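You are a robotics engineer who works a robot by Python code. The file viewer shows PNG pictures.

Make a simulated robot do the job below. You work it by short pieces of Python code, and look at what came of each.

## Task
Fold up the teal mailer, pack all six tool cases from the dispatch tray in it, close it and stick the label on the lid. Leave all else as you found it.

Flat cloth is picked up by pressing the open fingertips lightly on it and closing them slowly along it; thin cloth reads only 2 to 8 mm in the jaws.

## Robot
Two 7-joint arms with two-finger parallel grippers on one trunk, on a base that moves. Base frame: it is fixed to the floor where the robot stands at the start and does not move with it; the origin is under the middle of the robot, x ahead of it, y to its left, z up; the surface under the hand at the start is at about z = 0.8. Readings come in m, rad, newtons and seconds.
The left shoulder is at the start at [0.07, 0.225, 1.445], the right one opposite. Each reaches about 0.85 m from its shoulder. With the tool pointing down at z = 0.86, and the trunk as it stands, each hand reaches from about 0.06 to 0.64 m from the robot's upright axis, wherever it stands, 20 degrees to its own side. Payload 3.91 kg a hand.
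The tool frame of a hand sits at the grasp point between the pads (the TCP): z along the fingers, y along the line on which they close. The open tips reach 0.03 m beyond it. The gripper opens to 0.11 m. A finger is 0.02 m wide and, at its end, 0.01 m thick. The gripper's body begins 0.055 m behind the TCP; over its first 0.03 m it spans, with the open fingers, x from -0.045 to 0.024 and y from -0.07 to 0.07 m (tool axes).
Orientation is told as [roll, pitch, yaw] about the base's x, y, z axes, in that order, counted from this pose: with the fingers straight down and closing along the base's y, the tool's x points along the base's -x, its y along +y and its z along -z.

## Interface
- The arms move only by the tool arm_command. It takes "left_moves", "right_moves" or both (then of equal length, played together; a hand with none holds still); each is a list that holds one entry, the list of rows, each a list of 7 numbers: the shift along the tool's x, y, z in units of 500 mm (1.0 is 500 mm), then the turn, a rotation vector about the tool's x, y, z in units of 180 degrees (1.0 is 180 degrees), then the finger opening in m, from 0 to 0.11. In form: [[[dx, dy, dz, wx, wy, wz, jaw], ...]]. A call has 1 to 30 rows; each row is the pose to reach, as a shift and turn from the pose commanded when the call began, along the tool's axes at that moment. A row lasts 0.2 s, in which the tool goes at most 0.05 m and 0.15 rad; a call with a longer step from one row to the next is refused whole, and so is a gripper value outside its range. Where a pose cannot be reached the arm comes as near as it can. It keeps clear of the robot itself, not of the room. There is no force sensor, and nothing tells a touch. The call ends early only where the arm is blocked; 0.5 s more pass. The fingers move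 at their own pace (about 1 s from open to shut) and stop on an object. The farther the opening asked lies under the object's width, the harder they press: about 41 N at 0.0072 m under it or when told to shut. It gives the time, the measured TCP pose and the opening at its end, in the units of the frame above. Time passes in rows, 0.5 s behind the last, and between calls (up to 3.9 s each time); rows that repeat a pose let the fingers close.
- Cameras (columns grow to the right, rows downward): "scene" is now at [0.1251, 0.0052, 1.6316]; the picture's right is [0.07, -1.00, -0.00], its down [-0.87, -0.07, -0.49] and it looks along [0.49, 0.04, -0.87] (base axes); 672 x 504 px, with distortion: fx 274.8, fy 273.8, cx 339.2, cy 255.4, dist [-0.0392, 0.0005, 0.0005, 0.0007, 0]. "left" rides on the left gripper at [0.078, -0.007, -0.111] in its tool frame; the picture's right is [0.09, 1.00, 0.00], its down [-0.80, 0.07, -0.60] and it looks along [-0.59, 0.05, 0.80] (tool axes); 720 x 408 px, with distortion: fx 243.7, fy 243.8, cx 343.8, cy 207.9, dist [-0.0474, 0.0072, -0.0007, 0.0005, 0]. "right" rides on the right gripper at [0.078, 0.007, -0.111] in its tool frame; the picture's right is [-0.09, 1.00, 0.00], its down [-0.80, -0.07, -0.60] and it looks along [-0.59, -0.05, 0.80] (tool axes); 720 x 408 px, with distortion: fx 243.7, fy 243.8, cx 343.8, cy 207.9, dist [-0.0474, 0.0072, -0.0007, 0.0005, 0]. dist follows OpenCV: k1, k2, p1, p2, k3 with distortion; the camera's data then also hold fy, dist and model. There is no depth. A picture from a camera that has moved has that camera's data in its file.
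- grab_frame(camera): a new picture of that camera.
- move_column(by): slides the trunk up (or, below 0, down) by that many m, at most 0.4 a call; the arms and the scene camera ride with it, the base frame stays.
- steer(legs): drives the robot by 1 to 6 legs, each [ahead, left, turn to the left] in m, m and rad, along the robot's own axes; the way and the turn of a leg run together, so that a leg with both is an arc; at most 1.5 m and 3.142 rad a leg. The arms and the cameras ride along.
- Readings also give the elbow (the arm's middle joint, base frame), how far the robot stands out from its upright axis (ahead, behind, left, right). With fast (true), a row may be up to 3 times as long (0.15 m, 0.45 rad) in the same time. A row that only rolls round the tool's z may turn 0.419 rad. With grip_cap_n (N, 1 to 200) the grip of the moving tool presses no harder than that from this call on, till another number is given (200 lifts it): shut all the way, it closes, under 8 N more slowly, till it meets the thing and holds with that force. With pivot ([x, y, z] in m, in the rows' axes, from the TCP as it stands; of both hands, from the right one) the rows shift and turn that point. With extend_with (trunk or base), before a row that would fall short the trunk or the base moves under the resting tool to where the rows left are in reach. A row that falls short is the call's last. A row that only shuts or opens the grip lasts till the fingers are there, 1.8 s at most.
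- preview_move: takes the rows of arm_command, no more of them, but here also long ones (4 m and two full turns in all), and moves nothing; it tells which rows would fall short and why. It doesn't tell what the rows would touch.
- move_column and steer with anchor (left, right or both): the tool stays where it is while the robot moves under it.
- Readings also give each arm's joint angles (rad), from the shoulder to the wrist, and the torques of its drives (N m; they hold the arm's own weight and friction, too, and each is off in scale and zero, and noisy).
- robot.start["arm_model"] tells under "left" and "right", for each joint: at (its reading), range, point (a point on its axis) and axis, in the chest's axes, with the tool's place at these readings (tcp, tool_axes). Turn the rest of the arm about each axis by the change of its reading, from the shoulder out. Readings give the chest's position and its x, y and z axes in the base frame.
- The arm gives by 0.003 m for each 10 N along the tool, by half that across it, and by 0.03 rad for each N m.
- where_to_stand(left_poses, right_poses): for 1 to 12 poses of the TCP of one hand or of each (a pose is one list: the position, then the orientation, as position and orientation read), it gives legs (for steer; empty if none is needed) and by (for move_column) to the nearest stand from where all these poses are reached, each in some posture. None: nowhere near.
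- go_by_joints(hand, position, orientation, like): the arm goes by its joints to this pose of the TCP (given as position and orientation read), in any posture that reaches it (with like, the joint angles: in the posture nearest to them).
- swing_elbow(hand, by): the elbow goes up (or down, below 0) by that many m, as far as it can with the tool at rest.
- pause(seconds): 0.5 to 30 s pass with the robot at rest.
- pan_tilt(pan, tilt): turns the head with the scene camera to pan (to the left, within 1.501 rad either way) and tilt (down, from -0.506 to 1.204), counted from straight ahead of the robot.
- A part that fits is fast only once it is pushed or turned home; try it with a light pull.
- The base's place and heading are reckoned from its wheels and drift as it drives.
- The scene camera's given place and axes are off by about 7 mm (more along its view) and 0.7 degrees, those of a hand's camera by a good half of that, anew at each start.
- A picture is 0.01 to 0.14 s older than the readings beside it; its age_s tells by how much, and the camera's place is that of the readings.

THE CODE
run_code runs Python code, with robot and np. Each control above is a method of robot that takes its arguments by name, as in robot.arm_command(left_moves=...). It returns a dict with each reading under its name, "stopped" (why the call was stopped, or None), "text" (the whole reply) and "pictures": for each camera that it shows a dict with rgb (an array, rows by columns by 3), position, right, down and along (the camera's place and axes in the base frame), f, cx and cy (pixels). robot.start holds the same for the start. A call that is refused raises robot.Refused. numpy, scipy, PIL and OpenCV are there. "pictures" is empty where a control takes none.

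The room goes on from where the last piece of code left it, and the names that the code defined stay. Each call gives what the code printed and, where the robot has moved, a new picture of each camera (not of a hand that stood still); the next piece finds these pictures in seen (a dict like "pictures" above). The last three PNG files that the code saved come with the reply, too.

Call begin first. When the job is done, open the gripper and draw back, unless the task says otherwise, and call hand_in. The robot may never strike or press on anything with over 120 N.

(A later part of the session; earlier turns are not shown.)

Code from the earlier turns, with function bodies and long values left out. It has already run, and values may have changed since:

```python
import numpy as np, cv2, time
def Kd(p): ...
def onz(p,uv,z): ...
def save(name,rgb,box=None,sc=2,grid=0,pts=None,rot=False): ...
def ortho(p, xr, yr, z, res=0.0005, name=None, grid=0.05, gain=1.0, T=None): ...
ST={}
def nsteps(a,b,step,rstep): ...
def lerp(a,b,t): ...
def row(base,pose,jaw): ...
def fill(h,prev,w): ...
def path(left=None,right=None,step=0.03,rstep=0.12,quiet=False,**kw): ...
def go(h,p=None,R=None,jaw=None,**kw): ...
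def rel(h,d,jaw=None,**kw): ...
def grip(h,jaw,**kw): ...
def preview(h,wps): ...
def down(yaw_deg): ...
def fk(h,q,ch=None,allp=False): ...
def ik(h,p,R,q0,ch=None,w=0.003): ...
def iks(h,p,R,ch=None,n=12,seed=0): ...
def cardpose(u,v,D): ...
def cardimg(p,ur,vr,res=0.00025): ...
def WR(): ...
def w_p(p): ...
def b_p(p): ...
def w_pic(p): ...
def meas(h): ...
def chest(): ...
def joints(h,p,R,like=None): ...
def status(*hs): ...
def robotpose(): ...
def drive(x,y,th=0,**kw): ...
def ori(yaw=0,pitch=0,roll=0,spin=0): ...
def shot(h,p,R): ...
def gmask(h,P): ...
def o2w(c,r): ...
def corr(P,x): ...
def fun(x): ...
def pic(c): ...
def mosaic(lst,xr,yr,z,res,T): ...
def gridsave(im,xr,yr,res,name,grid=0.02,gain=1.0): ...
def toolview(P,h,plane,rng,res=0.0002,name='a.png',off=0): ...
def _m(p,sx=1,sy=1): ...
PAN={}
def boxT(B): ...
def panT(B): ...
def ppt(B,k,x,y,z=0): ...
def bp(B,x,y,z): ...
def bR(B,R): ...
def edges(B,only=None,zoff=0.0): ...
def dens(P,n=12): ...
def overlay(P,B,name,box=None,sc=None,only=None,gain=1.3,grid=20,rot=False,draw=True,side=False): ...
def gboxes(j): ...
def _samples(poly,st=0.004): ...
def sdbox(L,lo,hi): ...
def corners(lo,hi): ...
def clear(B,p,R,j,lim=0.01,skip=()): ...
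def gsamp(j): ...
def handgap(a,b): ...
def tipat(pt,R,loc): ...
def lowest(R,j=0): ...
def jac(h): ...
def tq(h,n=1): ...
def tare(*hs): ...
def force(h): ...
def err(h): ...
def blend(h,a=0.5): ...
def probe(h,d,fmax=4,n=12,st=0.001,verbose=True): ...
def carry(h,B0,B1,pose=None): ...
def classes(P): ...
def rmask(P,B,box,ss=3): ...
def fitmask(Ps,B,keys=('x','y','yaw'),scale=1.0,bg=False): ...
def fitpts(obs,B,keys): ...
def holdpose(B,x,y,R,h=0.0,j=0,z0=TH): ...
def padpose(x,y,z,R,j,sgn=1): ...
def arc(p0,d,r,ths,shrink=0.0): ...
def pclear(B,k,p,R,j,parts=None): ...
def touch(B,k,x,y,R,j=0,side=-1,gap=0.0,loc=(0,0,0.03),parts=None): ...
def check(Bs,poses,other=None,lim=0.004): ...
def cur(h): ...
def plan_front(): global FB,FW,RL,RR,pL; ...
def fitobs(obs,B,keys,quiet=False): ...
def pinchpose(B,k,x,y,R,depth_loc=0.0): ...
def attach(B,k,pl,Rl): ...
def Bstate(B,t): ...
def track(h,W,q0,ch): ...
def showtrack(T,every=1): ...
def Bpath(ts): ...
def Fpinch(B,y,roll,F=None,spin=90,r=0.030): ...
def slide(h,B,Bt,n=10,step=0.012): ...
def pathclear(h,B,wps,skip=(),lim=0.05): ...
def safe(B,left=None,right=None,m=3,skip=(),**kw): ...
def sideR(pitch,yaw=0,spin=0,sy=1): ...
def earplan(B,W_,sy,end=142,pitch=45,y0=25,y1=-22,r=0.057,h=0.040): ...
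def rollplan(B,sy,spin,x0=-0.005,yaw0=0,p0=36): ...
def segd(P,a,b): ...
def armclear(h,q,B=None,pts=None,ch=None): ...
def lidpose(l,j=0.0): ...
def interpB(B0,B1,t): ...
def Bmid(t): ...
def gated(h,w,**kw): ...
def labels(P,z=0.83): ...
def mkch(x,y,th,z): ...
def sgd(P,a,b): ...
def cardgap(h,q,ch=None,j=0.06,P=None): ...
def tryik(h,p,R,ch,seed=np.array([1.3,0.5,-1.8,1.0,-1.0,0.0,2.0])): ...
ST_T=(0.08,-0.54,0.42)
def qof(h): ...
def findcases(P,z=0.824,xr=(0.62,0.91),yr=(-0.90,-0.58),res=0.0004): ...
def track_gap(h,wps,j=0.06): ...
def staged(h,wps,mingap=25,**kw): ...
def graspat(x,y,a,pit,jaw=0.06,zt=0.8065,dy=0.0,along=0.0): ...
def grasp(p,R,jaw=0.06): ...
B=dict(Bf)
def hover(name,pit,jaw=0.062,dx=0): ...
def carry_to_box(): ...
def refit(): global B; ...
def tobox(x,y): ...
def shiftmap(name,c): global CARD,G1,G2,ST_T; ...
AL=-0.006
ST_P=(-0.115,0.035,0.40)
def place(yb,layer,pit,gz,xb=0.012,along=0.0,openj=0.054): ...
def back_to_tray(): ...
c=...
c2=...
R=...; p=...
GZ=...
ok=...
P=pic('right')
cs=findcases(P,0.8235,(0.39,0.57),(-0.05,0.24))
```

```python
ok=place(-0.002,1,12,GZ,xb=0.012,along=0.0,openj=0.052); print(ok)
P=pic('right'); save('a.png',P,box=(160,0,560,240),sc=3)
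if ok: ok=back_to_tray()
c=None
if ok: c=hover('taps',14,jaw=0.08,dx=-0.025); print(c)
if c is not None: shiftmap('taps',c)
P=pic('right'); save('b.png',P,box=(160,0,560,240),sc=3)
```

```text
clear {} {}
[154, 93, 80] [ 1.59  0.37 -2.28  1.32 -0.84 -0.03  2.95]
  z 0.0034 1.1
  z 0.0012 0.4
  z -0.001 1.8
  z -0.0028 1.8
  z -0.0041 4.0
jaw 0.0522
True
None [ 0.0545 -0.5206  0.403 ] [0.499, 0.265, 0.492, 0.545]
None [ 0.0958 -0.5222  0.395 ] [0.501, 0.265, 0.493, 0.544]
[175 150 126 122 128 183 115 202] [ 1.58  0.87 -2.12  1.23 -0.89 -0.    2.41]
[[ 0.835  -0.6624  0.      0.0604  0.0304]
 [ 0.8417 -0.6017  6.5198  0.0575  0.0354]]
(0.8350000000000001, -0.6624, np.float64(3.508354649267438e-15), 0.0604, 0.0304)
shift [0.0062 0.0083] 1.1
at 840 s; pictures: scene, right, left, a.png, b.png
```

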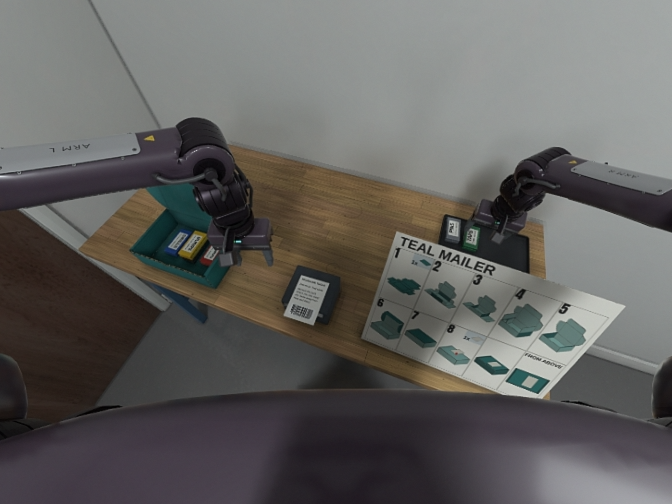

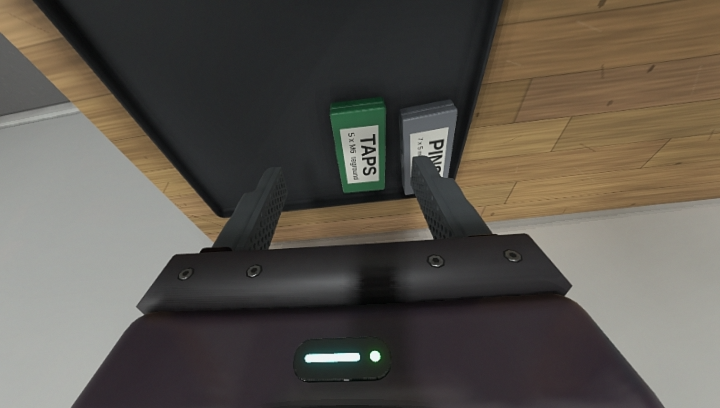

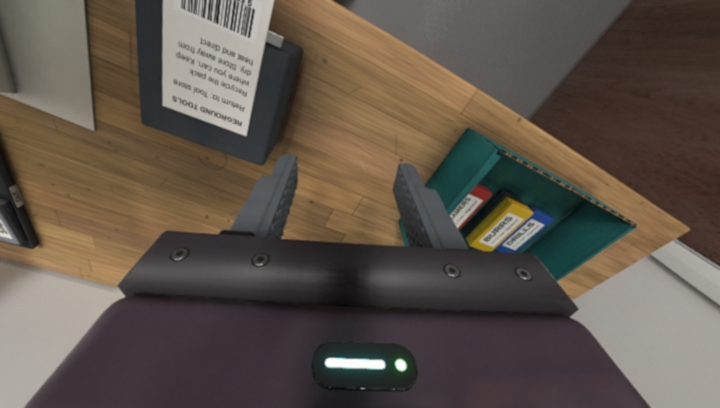

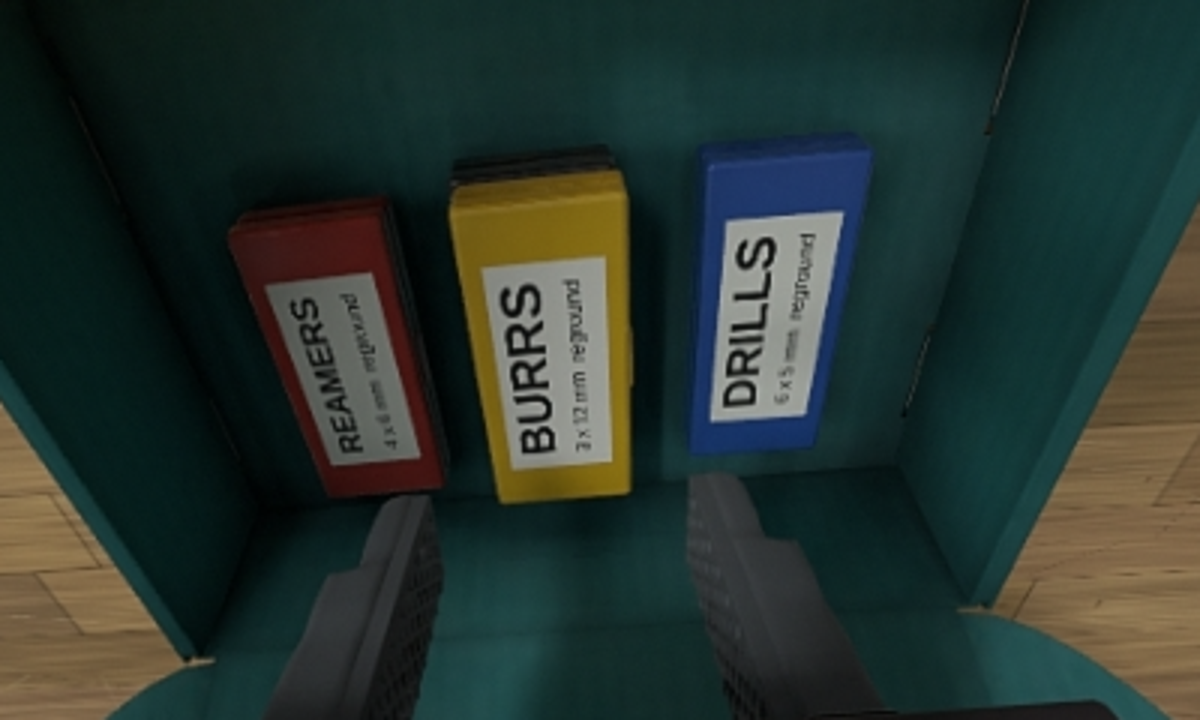

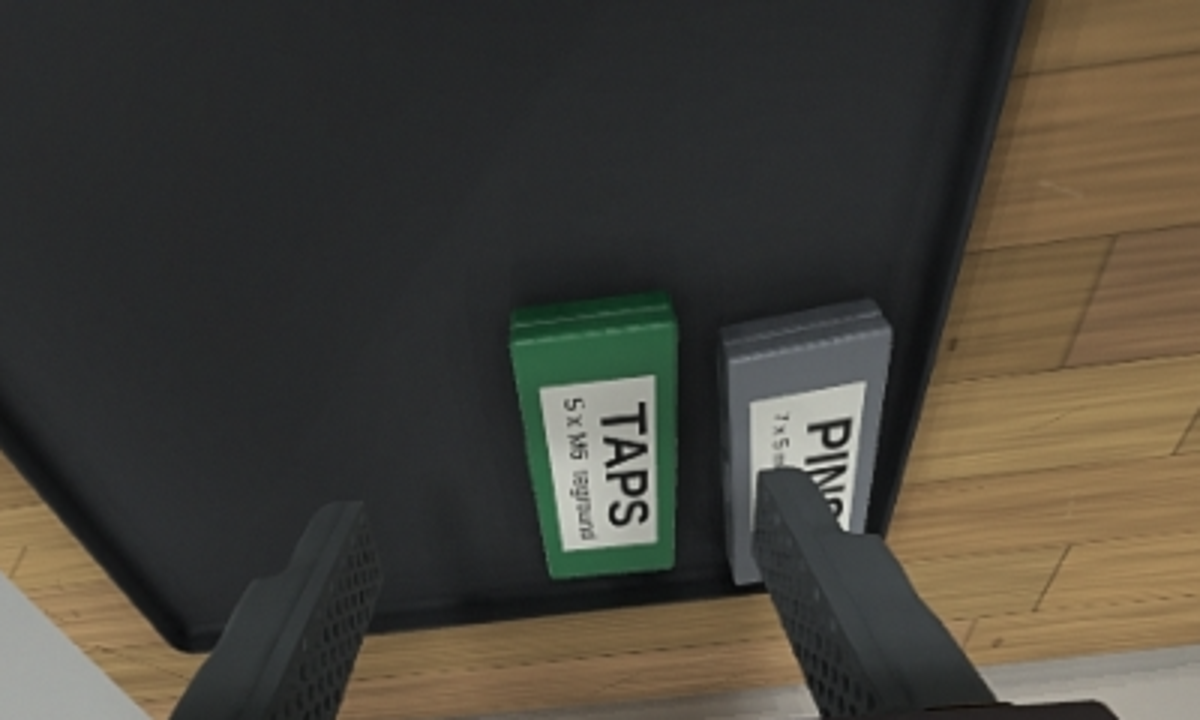

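```python
def grasp_fine(p,R,jaw,heights=(0.024,0.018,0.014,0.010,0.005,0.0),shift=None):
    ok=staged('right',[(p+[0,0,0.034],R,jaw)],step=0.012)
    tare('right'); pc=p.copy()
    for hgt in heights:
        e=meas('right')[0]-np.array([p[0],p[1],0]); e[2]=0
        pc=pc-np.clip(e*0.7,-0.002,0.002)
        if not path(right=[(pc+[0,0,hgt],R,jaw)],step=0.004,quiet=True): return False
        m=meas('right')[0]-p; f=force('right'); print(hgt,np.round(m*1000,1),np.round(f,1))
        if m[2]-hgt>0.004 and f[2]>5: print('contact'); return False
    if shift is not None: pc=pc+shift
    path(right=[(pc,R,0.0)]*3,quiet=True,grip_cap_n=25)
    print('jaw',ST['right_grip_width'])
    return 0.036<ST['right_grip_width']<0.046
p,R=graspat(c[0],c[1],0.5,14,dy=-0.0037)
ok=staged('right',[(np.array([p[0],p[1],0.89]),R,0.054)]) and grasp_fine(p,R,0.054,shift=R[:,1]*0.002); print(ok)
P=pic('right'); save('b.png',P,box=(160,0,560,240),sc=3)
if ok:
    GZ=meas('right')[0][2]
    ok=carry_to_box()
if ok: ok=refit()
print(ok); status()
P=pic('right'); cs=findcases(P,0.8215,(0.39,0.57),(-0.05,0.24)); print([tobox(c[0],c[1]) for c in cs])
cs=findcases(P,0.84,(0.39,0.57),(-0.05,0.24)); print([tobox(c[0],c[1]) for c in cs])
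```

```text
0.024 [-0.9 -0.  24.5] [-0.9  0.1  1.2]
0.018 [ 0.2 -0.3 19.5] [-0.8  0.   1.1]
0.014 [-0.5 -1.1 15.2] [-1.6 -0.2  3.1]
0.01 [ 1.5  0.3 10.3] [-0.5  0.3  0.3]
0.005 [-1.8  0.2  6.4] [-1.1  0.   1.7]
0.0 [ 0.7 -0.6 -0.2] [-0.6  0.4  1.1]
jaw 0.0417
True
None [-0.1188  0.0466  0.408 ] [0.499, 0.265, 0.492, 0.538]
fit {'x': 0.4708, 'y': 0.1013, 'yaw': 3.5343} 19663
True
l p [0.222  0.3921 0.9949] z [ 0.    0.01 -1.  ] x [-0.92 -0.39 -0.  ] jaw 0.0603 err [0. 0. 0.] [0. 0. 0.] q [ 1.72  0.77 -1.9   1.89 -1.32  0.02  2.66]
r p [ 0.3913 -0.0128  1.1752] z [ 0.21  0.04 -0.98] x [-0.96 -0.17 -0.21] jaw 0.0411 err [0. 0. 0.] [0. 0. 0.] q [ 2.48  0.95 -2.18  2.12 -1.4   0.29  2.86]
[array([0.0142, 0.0625]), array([0.0218, 0.0046])]
[array([0.006 , 0.0552]), array([ 0.0134, -0.0004])]
at 860 s; pictures: scene, right, left, b.png, a.png
```

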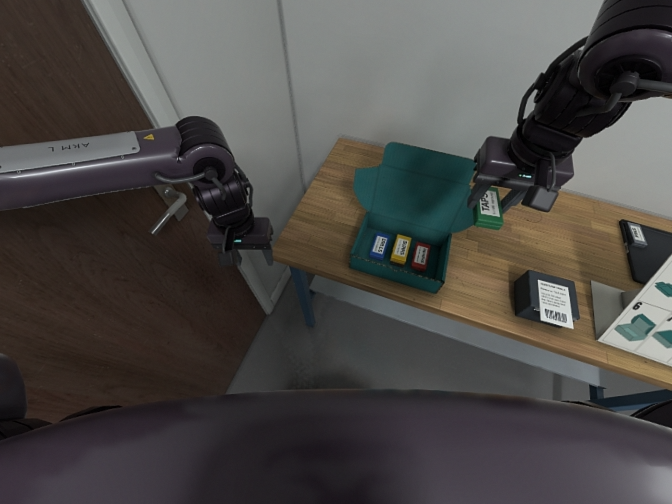

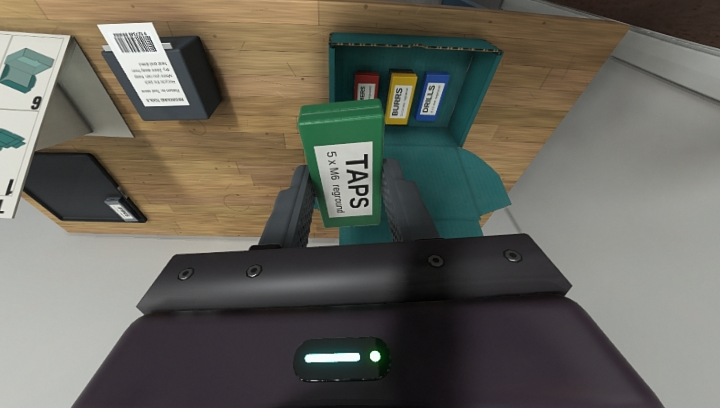

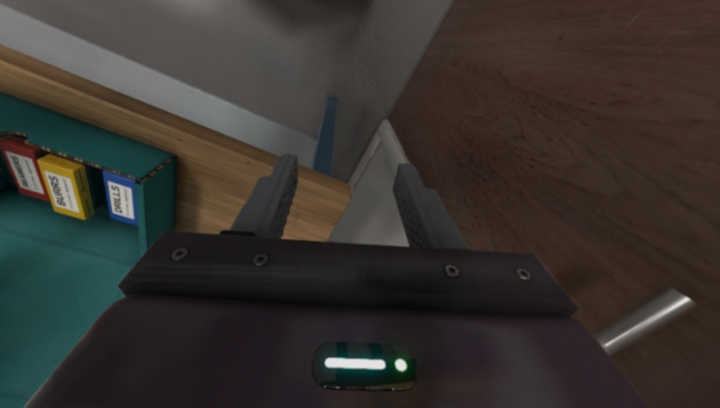

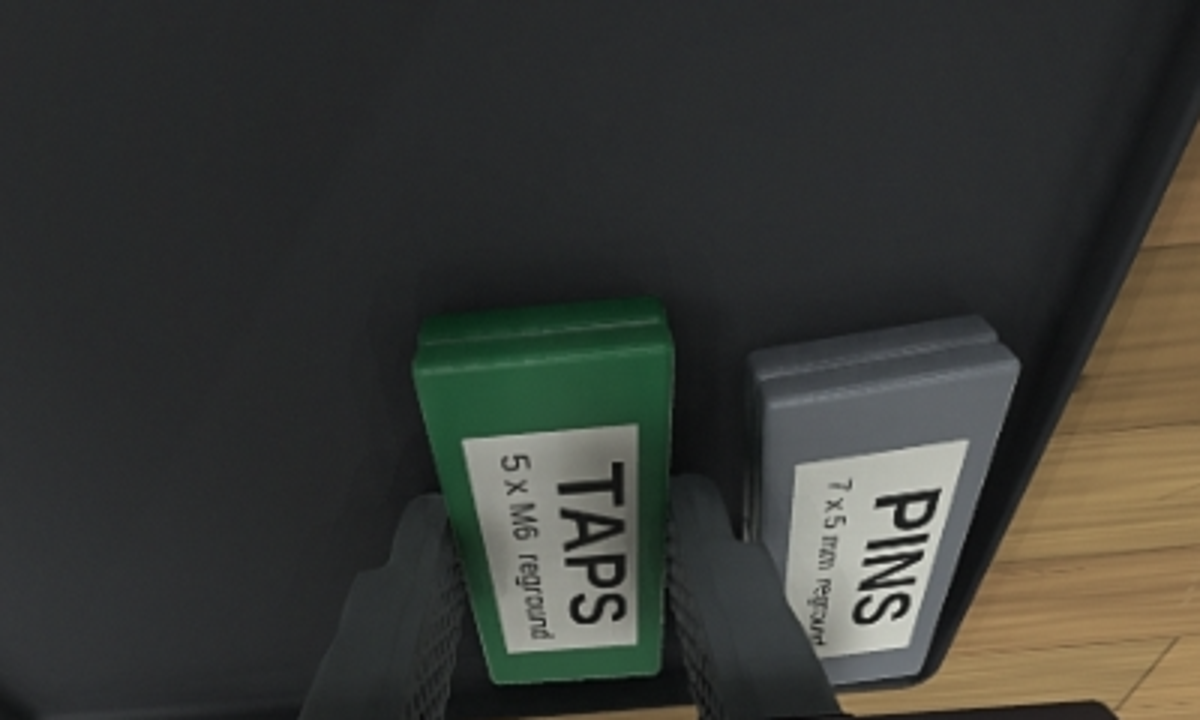

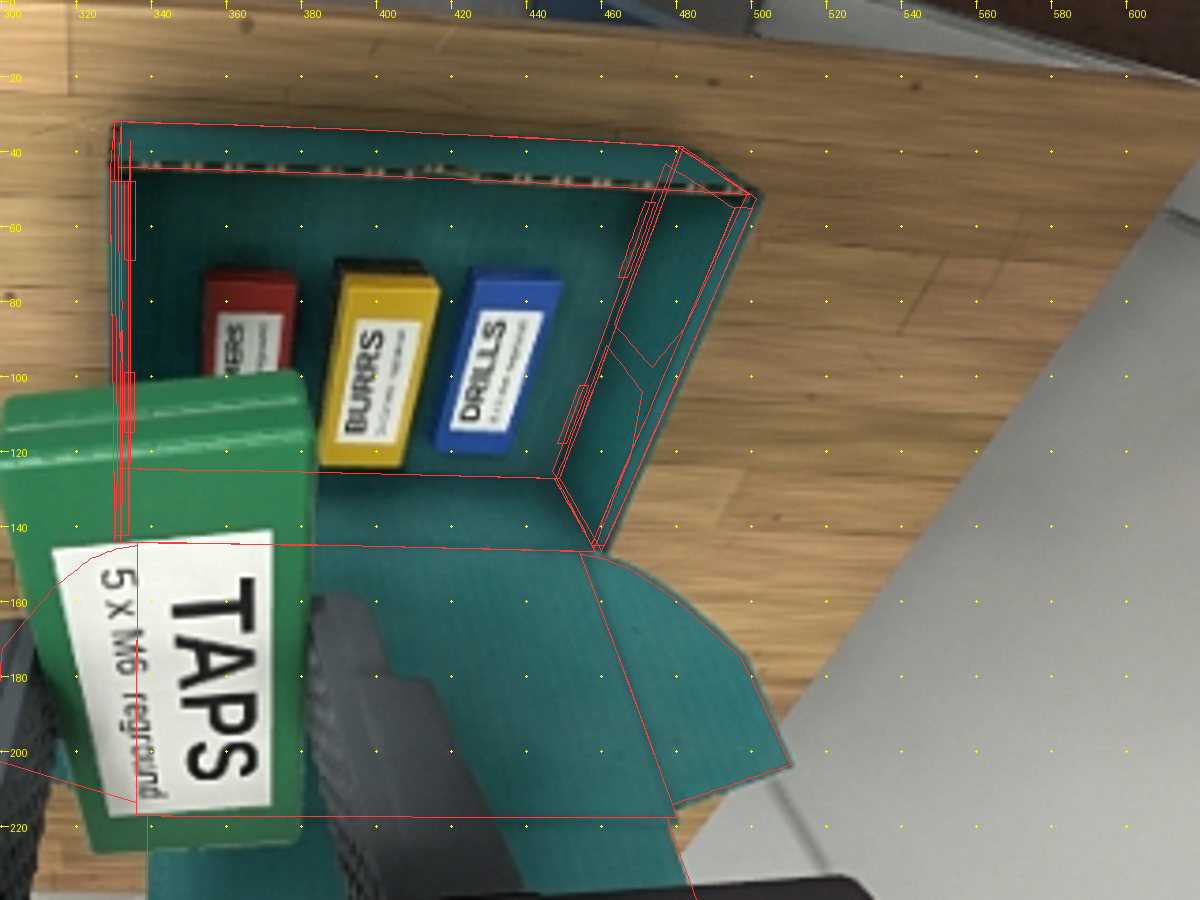

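```python
ok=place(0.062,1,14,GZ-0.001,xb=0.013,along=0.0,openj=0.051); print(ok)
P=pic('right'); save('a.png',P,box=(160,0,560,240),sc=3)
if ok: ok=back_to_tray()
c=None
if ok: c=hover('pins',14,jaw=0.08,dx=-0.025); print(c)
P=pic('right'); save('b.png',P,box=(260,40,480,230),sc=5,grid=10)
ortho(P,(0.78,0.92),(-0.66,-0.53),0.816,res=0.00015,name='c.png',grid=0.01,gain=1.8)
```

```text
clear {} {}
[158, 98, 85] [ 1.52  0.21 -2.21  1.15 -0.89 -0.04  2.94]
  z 0.0049 -0.9
  z 0.0024 -0.9
  z -0.0013 -0.7
  z -0.0013 2.5
  z -0.0014 7.5
jaw 0.0512
True
None [ 0.0746 -0.524   0.406 ] [0.499, 0.265, 0.495, 0.539]
None [ 0.1018 -0.5116  0.405 ] [0.502, 0.265, 0.494, 0.54]
[173 148 131 131 139 187 125 211] [ 1.62  0.72 -2.18  1.15 -0.87  0.08  2.4 ]
[[ 0.8552 -0.5954  0.      0.064   0.0308]]
(0.8552000000000001, -0.5953999999999999, np.float64(3.508354649267438e-15), 0.064, 0.0308)
at 891 s; pictures: scene, right, left, a.png, b.png, c.png
```

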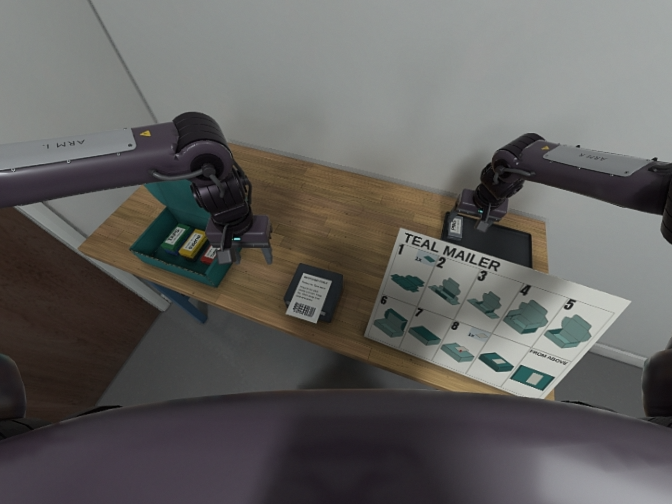

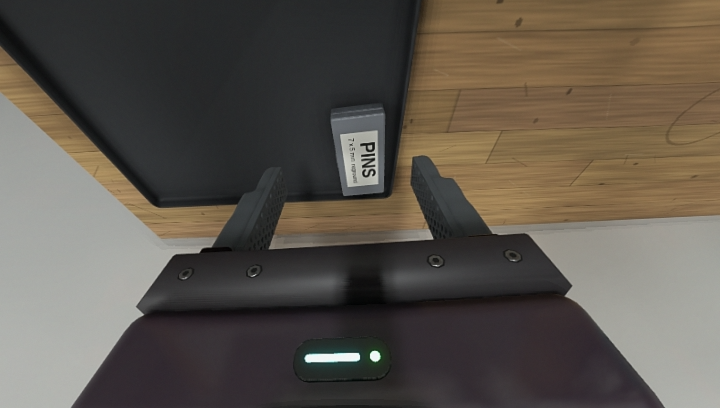

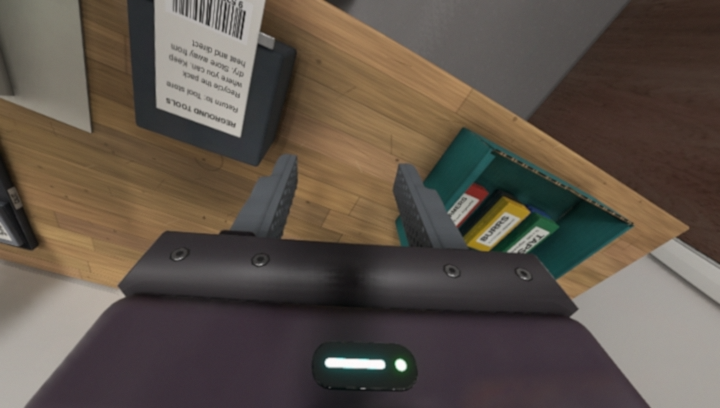

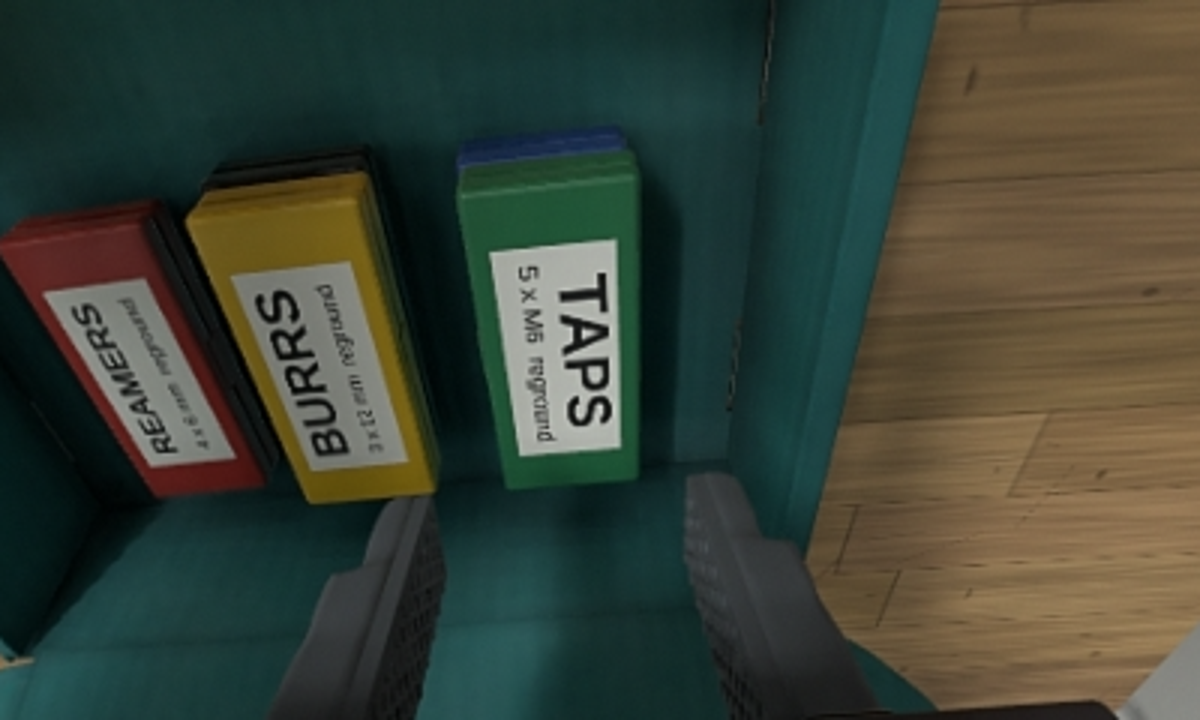

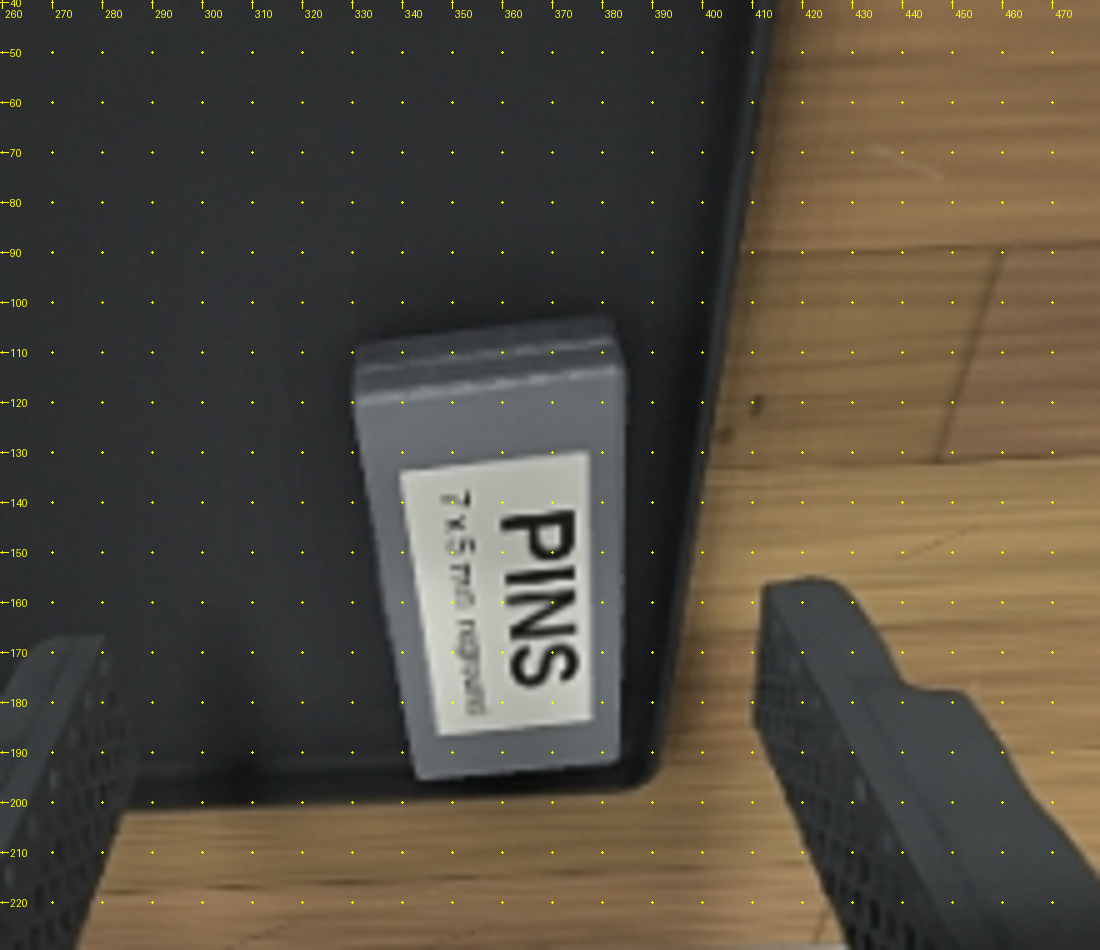

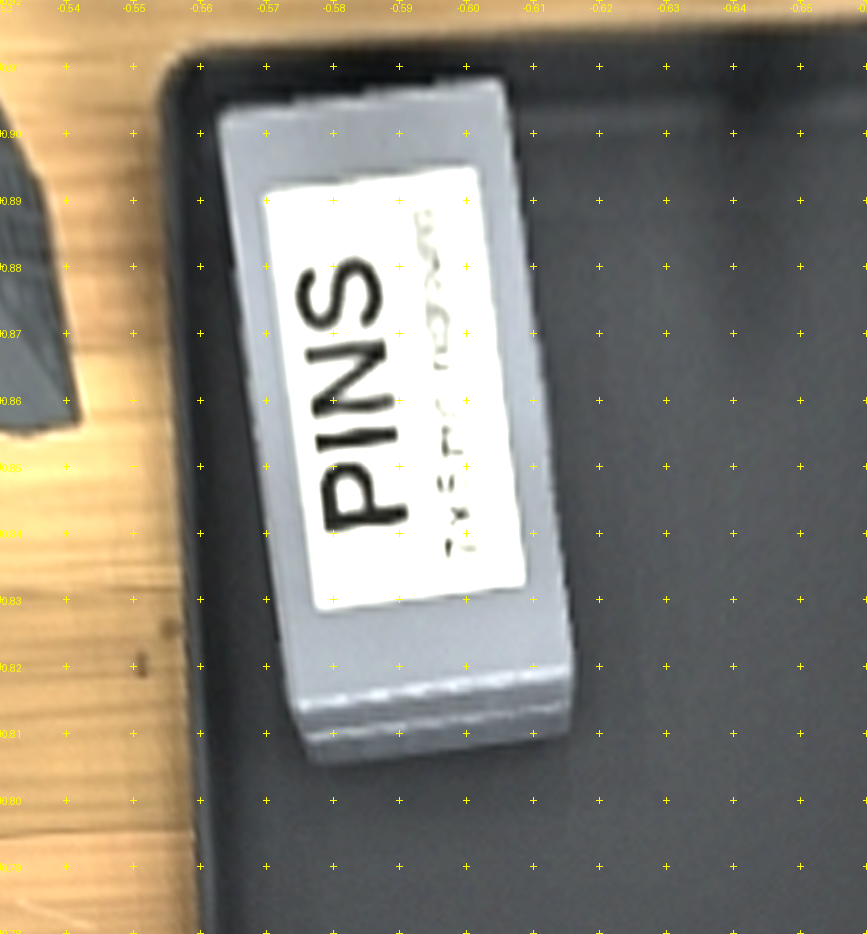

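```python
cs4=np.array([onz(P,uv,0.823) for uv in [(339.5,134),(377.3,130),(378,183.3),(347,186.5)]]); cc=cs4.mean(0)
d=(cs4[2]+cs4[3]-cs4[0]-cs4[1])/2; aa=np.degrees(np.arctan2(d[1],d[0])); print(cc,aa,np.linalg.norm(d))
c=(cc[0],cc[1],aa); shiftmap('pins',c)
p,R=graspat(c[0],c[1],c[2],8,zt=0.8165,along=-0.008)
print(preview('right',[(p+[0,0,0.03],R,0.056),(p,R,0.056)]))
ok=staged('right',[(np.array([p[0],p[1],0.89]),R,0.056)]) and grasp_fine(p,R,0.056,heights=(0.015,0.008,0.004,0.0)); print(ok)
P=pic('right'); save('b.png',P,box=(160,0,560,240),sc=3)
```

```text
[ 0.8559 -0.59    0.823 ] 6.986049441845455 0.05977408347825786
shift [0.0089 0.0139] 1.7
every row is in reach
0.015 [ 0.9 -0.3 14.3] [-0.   0.7  0.3]
0.008 [ 1.4 -0.5  8.8] [-0.2  0.8  1.1]
0.004 [ 0.9 -0.6  5.3] [-0.5  0.5  1.8]
0.0 [0.1 0.3 0.3] [-0.6  0.7  1.3]
jaw 0.0415
True
at 898 s; pictures: scene, right, b.png
```

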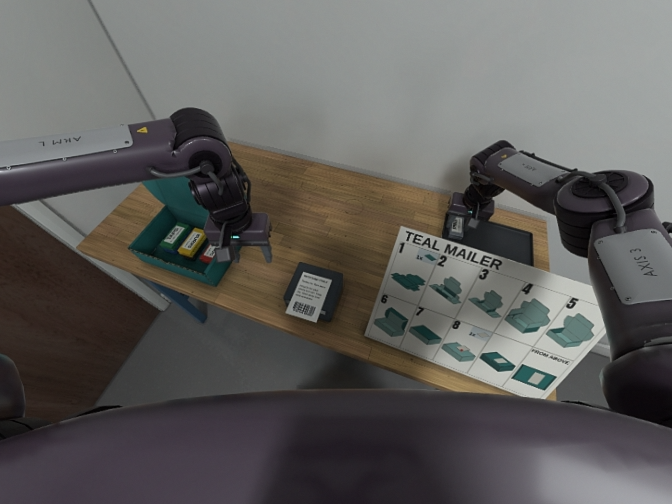

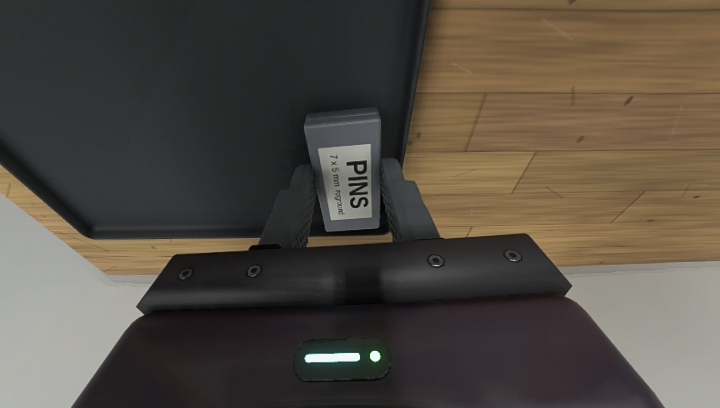

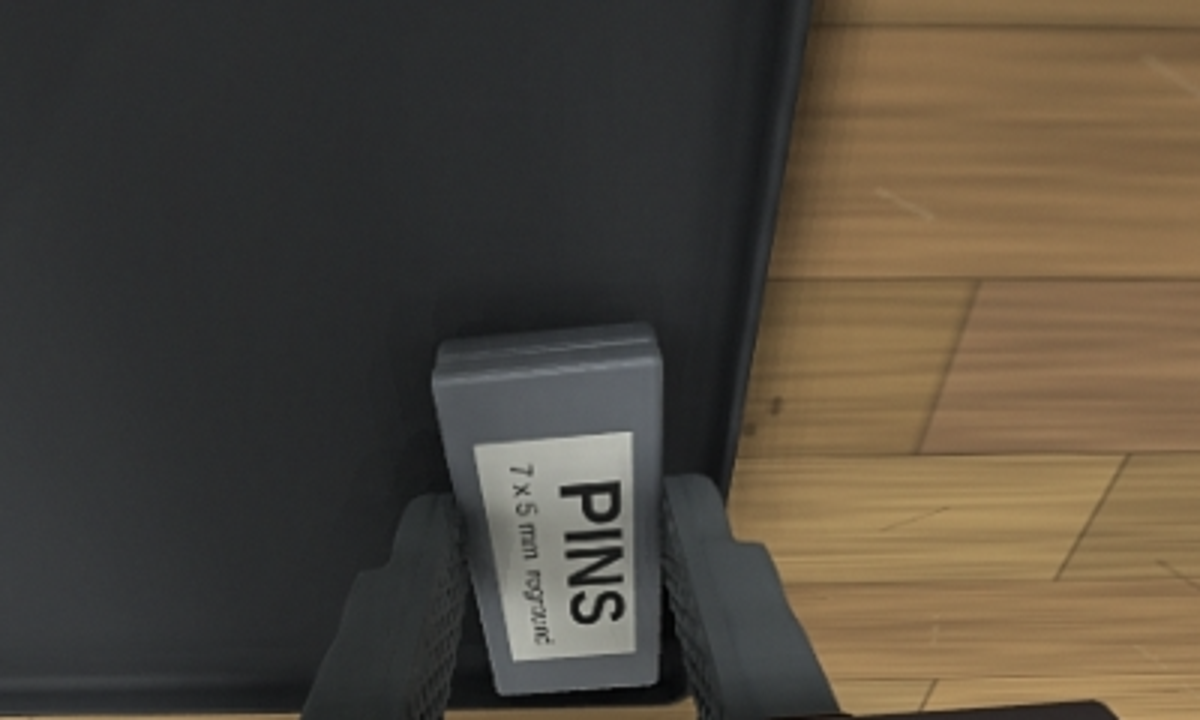

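```python
p=cur('right')[0]; d=np.array([-0.035,-0.045,0])
ok=staged('right',[(p+[0,0,0.003],R,0.0),(p+d+[0,0,0.003],R,0.0),(p+d,R,0.0)],step=0.008)
print(ST['right_grip_width'])
path(right=[(p+d,R,0.058)]*3,quiet=True)
ok=ok and staged('right',[(p+d+[-0.005,0,0.055],R,0.07)],step=0.015)
P=pic('right'); cs=findcases(P,0.823); print(np.round(cs,4))
save('b.png',P,box=(160,0,560,240),sc=3)
c2=min(cs,key=lambda e:np.hypot(e[0]-c[0]-d[0],e[1]-c[1]-d[1])); print(c2)
ok=ok and np.hypot(c2[0]-c[0]-d[0],c2[1]-c[1]-d[1])<0.01
if ok:
    p,R=graspat(c2[0],c2[1],c[2] if abs(c2[2]-c[2])>3 else c2[2],12)
    ok=staged('right',[(np.array([p[0],p[1],0.89]),R,0.06)]) and grasp(p,R,0.06); print(ok)
if ok:
    GZ=meas('right')[0][2]
    ok=carry_to_box()
if ok: ok=refit()
print(ok); status()
P=pic('right'); cs=findcases(P,0.84,(0.39,0.57),(-0.05,0.24)); print([tobox(c[0],c[1]) for c in cs])
```

```text
0.0415
[[ 0.8215 -0.6362  6.953   0.0619  0.0314]]
(0.8214715148925782, -0.6361863952636718, np.float64(6.952964782714845), 0.061873315429687506, 0.03140635070800781)
down True [-0.0016 -0.002   0.0011] [-0.1  1.4 -1.4]
jaw 0.041
True
None [-0.1204  0.0318  0.427 ] [0.498, 0.265, 0.492, 0.538]
fit {'x': 0.4705, 'y': 0.1075, 'yaw': 4.0248} 19836
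True
l p [0.2137 0.386  0.9941] z [ 0.    0.01 -1.  ] x [-0.91 -0.41 -0.  ] jaw 0.0603 err [0. 0. 0.] [0. 0. 0.] q [ 1.74  0.78 -1.89  1.9  -1.34  0.04  2.67]
r p [ 0.3932 -0.0221  1.1766] z [ 0.21  0.04 -0.98] x [-0.96 -0.19 -0.21] jaw 0.041 err [0. 0. 0.] [0. 0. 0.] q [ 2.52  0.95 -2.18  2.11 -1.42  0.33  2.85]
[array([0.0142, 0.0619]), array([ 0.0133, -0.0019])]
at 920 s; pictures: scene, right, left, b.png, a.png
```

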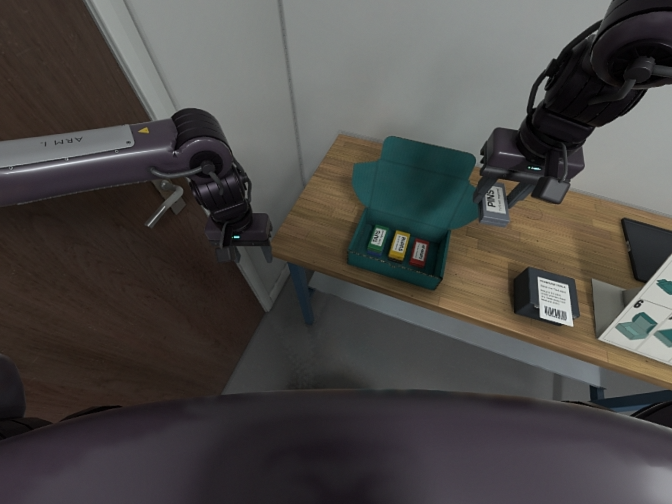

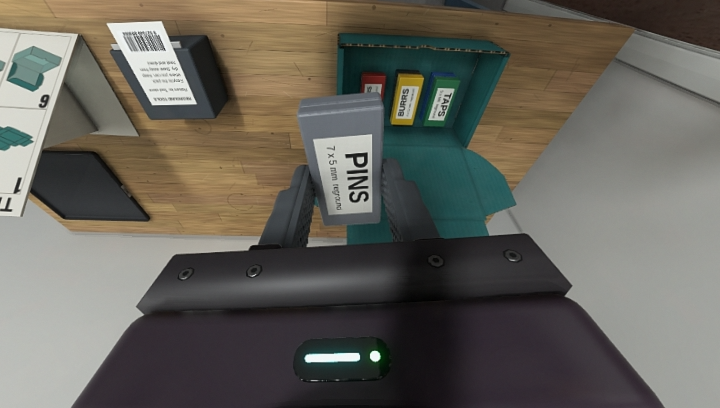

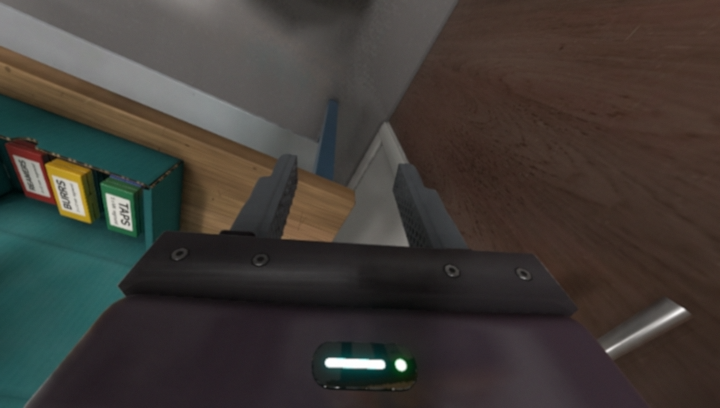

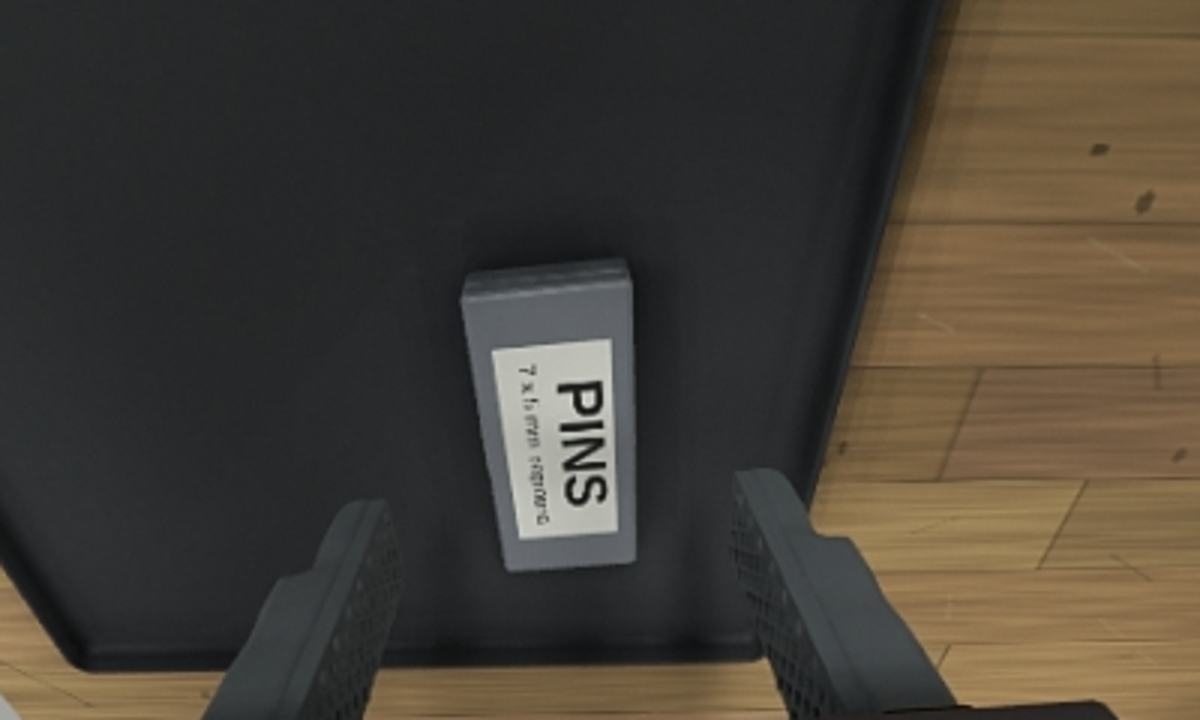

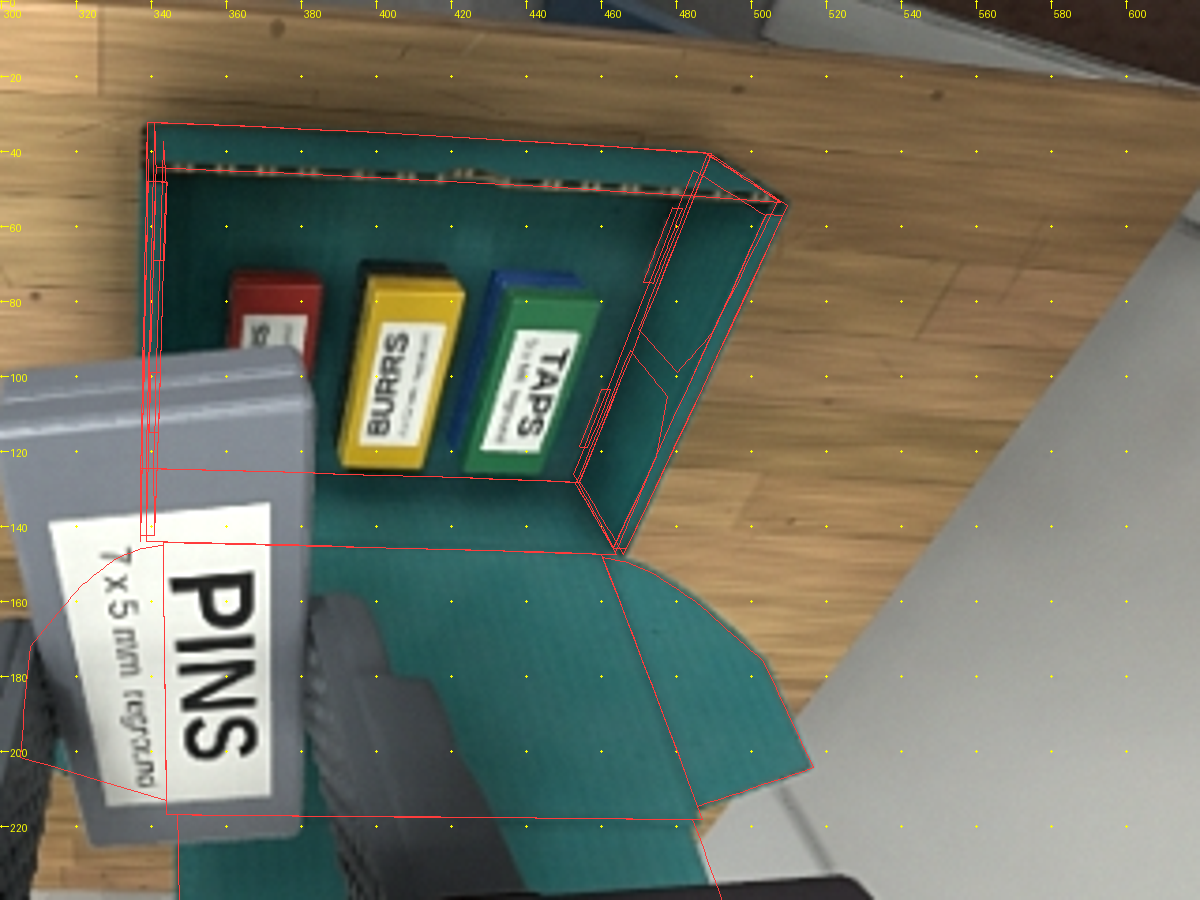

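```python
ok=place(-0.063,1,12,GZ-0.001,xb=0.016,along=0.002,openj=0.050); print(ok)
if ok: ok=gated('right',[(bp(B,-0.02,-0.04,0.20),ori(B['yaw']+12,10,0,0),0.09)])
P=pic('right'); save('a.png',P,box=(200,0,600,240),sc=3)
cs=findcases(P,0.841,(0.39,0.57),(-0.05,0.24)); print([tobox(c[0],c[1]) for c in cs]); status()
```

```text
clear {} {}
[150, 87, 74] [ 1.65  0.52 -2.33  1.41 -0.81 -0.03  2.86]
  z 0.0023 1.0
  z 0.0012 1.7
  z -0.0015 1.7
  z -0.0019 5.5
jaw 0.0506
True
[array([0.0117, 0.0618]), array([ 0.011 , -0.0017]), array([ 0.0146, -0.0625])]
l p [0.2129 0.3874 0.9955] z [ 0.  0. -1.] x [-0.91 -0.41 -0.  ] jaw 0.0603 err [-0.9  1.4  1.4] [-0.1 -0.   0.1] q [ 1.74  0.78 -1.89  1.9  -1.34  0.04  2.67]
r p [0.4533 0.0676 1.0022] z [ 0.17  0.04 -0.98] x [-0.95 -0.27 -0.18] jaw 0.0902 err [-0.1  1.4  2.2] [-0.2 -0.3 -0.1] q [ 1.73  0.73 -1.89  1.68 -1.27 -0.07  2.67]
at 933 s; pictures: scene, right, a.png
```

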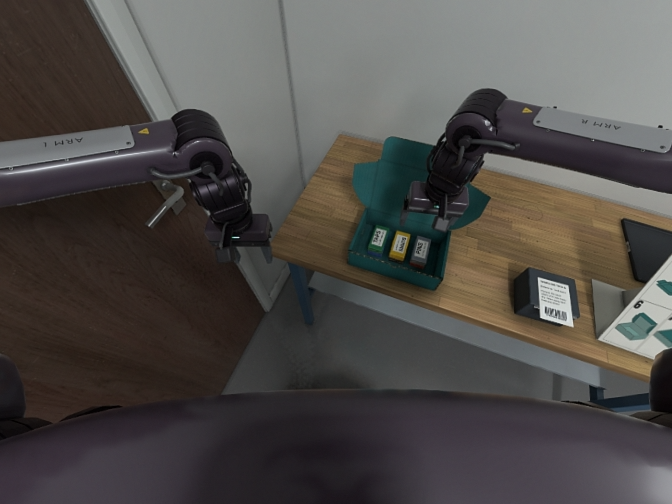

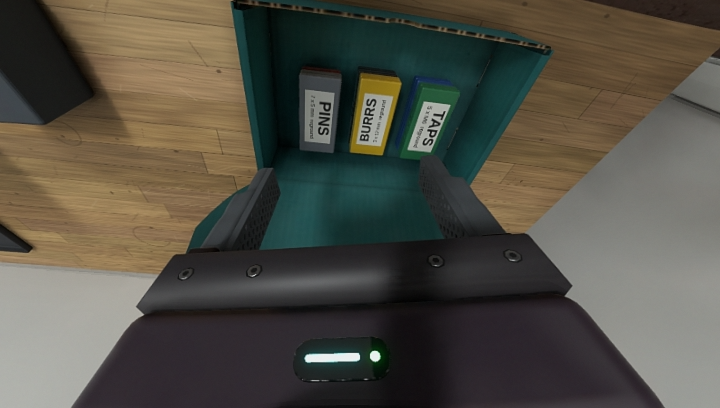

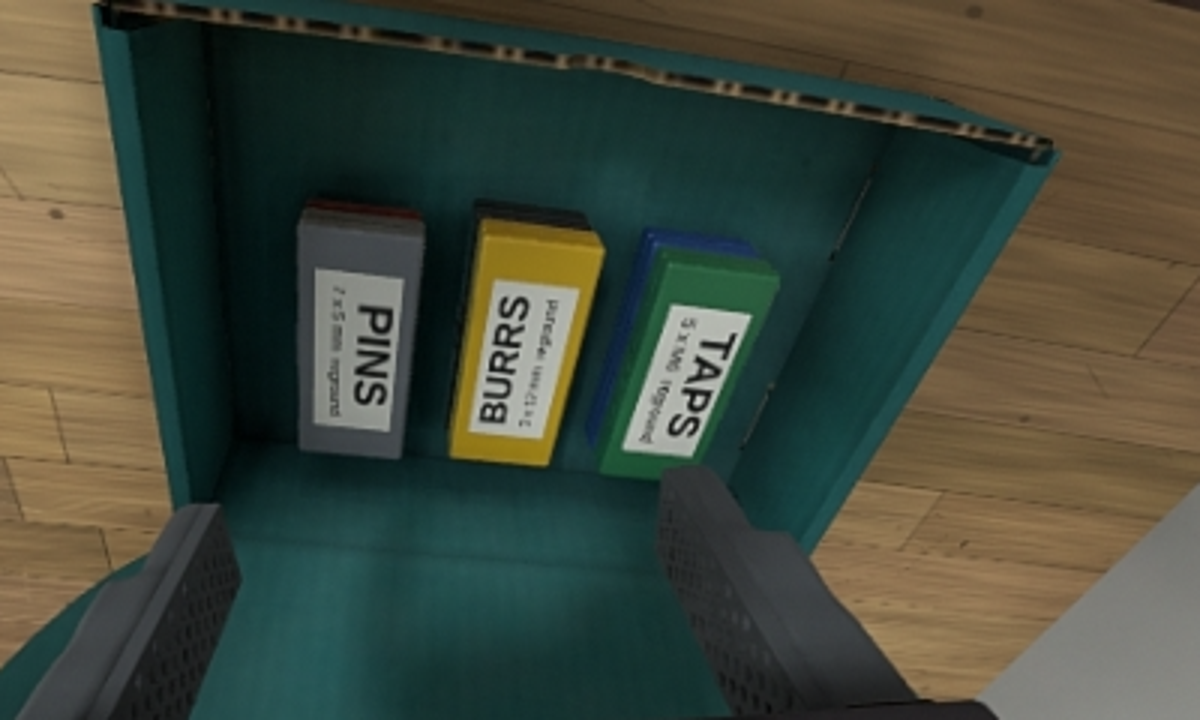

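```python
ok=gated('right',[(bp(B,-0.09,-0.14,0.22),ori(B['yaw']+25,10,0,0),0.03)])
status()
for k in ('lid','wL','wR','tuck','IL','spL','F'): print(k,PAN[k])
T=panT(B)
for k in ('lid','wL','wR','tuck'): print(k,T[k])
print(gboxes(0.0))
```

```text
l p [0.2132 0.3873 0.9937] z [ 0.  0. -1.] x [-0.91 -0.41 -0.  ] jaw 0.0603 err [-0.5  1.3 -0.4] [-0.1 -0.   0.1] q [ 1.74  0.78 -1.89  1.9  -1.35  0.04  2.67]
r p [ 0.3908 -0.0377  1.0213] z [ 0.15  0.09 -0.98] x [-0.86 -0.48 -0.18] jaw 0.0429 err [0.3 0.8 1.3] [ 0.2  0.  -0. ] q [ 1.85  1.17 -1.92  2.1  -1.31 -0.09  2.41]
lid ('B', (0.1528, 0), (0, -1, 0), array([[ 0.1528, -0.1145],
       [ 0.3135, -0.1145],
       [ 0.3135,  0.1145],
       [ 0.1528,  0.1145]]))
wL ('lid', (0, 0.1145), (1, 0, 0), array([[0.155 , 0.1145],
       [0.158 , 0.126 ],
       [0.165 , 0.138 ],
       [0.185 , 0.155 ],
       [0.224 , 0.1765],
       [0.286 , 0.1765],
       [0.307 , 0.1145]]))
wR ('lid', (0, -0.1145), (-1, 0, 0), array([[ 0.155 , -0.1145],
       [ 0.158 , -0.126 ],
       [ 0.165 , -0.138 ],
       [ 0.185 , -0.155 ],
       [ 0.224 , -0.1765],
       [ 0.286 , -0.1765],
       [ 0.307 , -0.1145]]))
tuck ('lid', (0.3135, 0), (0, -1, 0), array([[ 0.3135, -0.11  ],
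       [ 0.368 , -0.11  ],
       [ 0.3795, -0.098 ],
       [ 0.3795,  0.098 ],
       [ 0.368 ,  0.11  ],
       [ 0.3135,  0.11  ]]))
IL ('spL', (0, 0.2045), (1, 0, 0), array([[-0.078 ,  0.2045],
       [ 0.078 ,  0.2045],
       [ 0.076 ,  0.273 ],
       [-0.076 ,  0.273 ]]))
spL ('SL', (0, 0.1975), (1, 0, 0), array([[-0.0785,  0.1975],
       [ 0.0785,  0.1975],
       [ 0.0785,  0.2045],
       [-0.0785,  0.2045]]))
F ('base', (-0.0823, 0), (0, 1, 0), array([[-0.0823, -0.123 ],
       [-0.1528, -0.123 ],
       [-0.1528,  0.123 ],
       [-0.0823,  0.123 ]]))
lid (array([[ 0.1471, -0.0702, -0.9866],
       [ 0.0104,  0.9975, -0.0694],
       [ 0.9891,  0.    ,  0.1475]]), array([0.5307, 0.1117, 0.7209]))
wL (array([[ 0.1471, -0.0702, -0.9866],
       [ 0.0104,  0.9975, -0.0694],
       [ 0.9891,  0.    ,  0.1475]]), array([0.5307, 0.1117, 0.7209]))
wR (array([[ 0.1471, -0.0702, -0.9866],
       [ 0.0104,  0.9975, -0.0694],
       [ 0.9891,  0.    ,  0.1475]]), array([0.5307, 0.1117, 0.7209]))
tuck (array([[ 0.1471, -0.0702, -0.9866],
       [ 0.0104,  0.9975, -0.0694],
       [ 0.9891,  0.    ,  0.1475]]), array([0.5307, 0.1117, 0.7209]))
{'tip+': ((-0.01, 0.0, 0.002), (0.01, 0.01, 0.03)), 'fin+': ((-0.01, 0.0, -0.055), (0.01, 0.014, 0.002)), 'tip-': ((-0.01, -0.01, 0.002), (0.01, -0.0, 0.03)), 'fin-': ((-0.01, -0.014, -0.055), (0.01, -0.0, 0.002)), 'body': ((-0.026, -0.062, -0.125), (0.026, 0.062, -0.055)), 'body2': ((-0.046, -0.035, -0.125), (0, 0.035, -0.06)), 'cam': ((0.02, -0.025, -0.135), (0.1, 0.025, -0.092)), 'wrist': ((-0.045, -0.045, -0.235), (0.045, 0.045, -0.125))}
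at 934 s; pictures: scene, right
```

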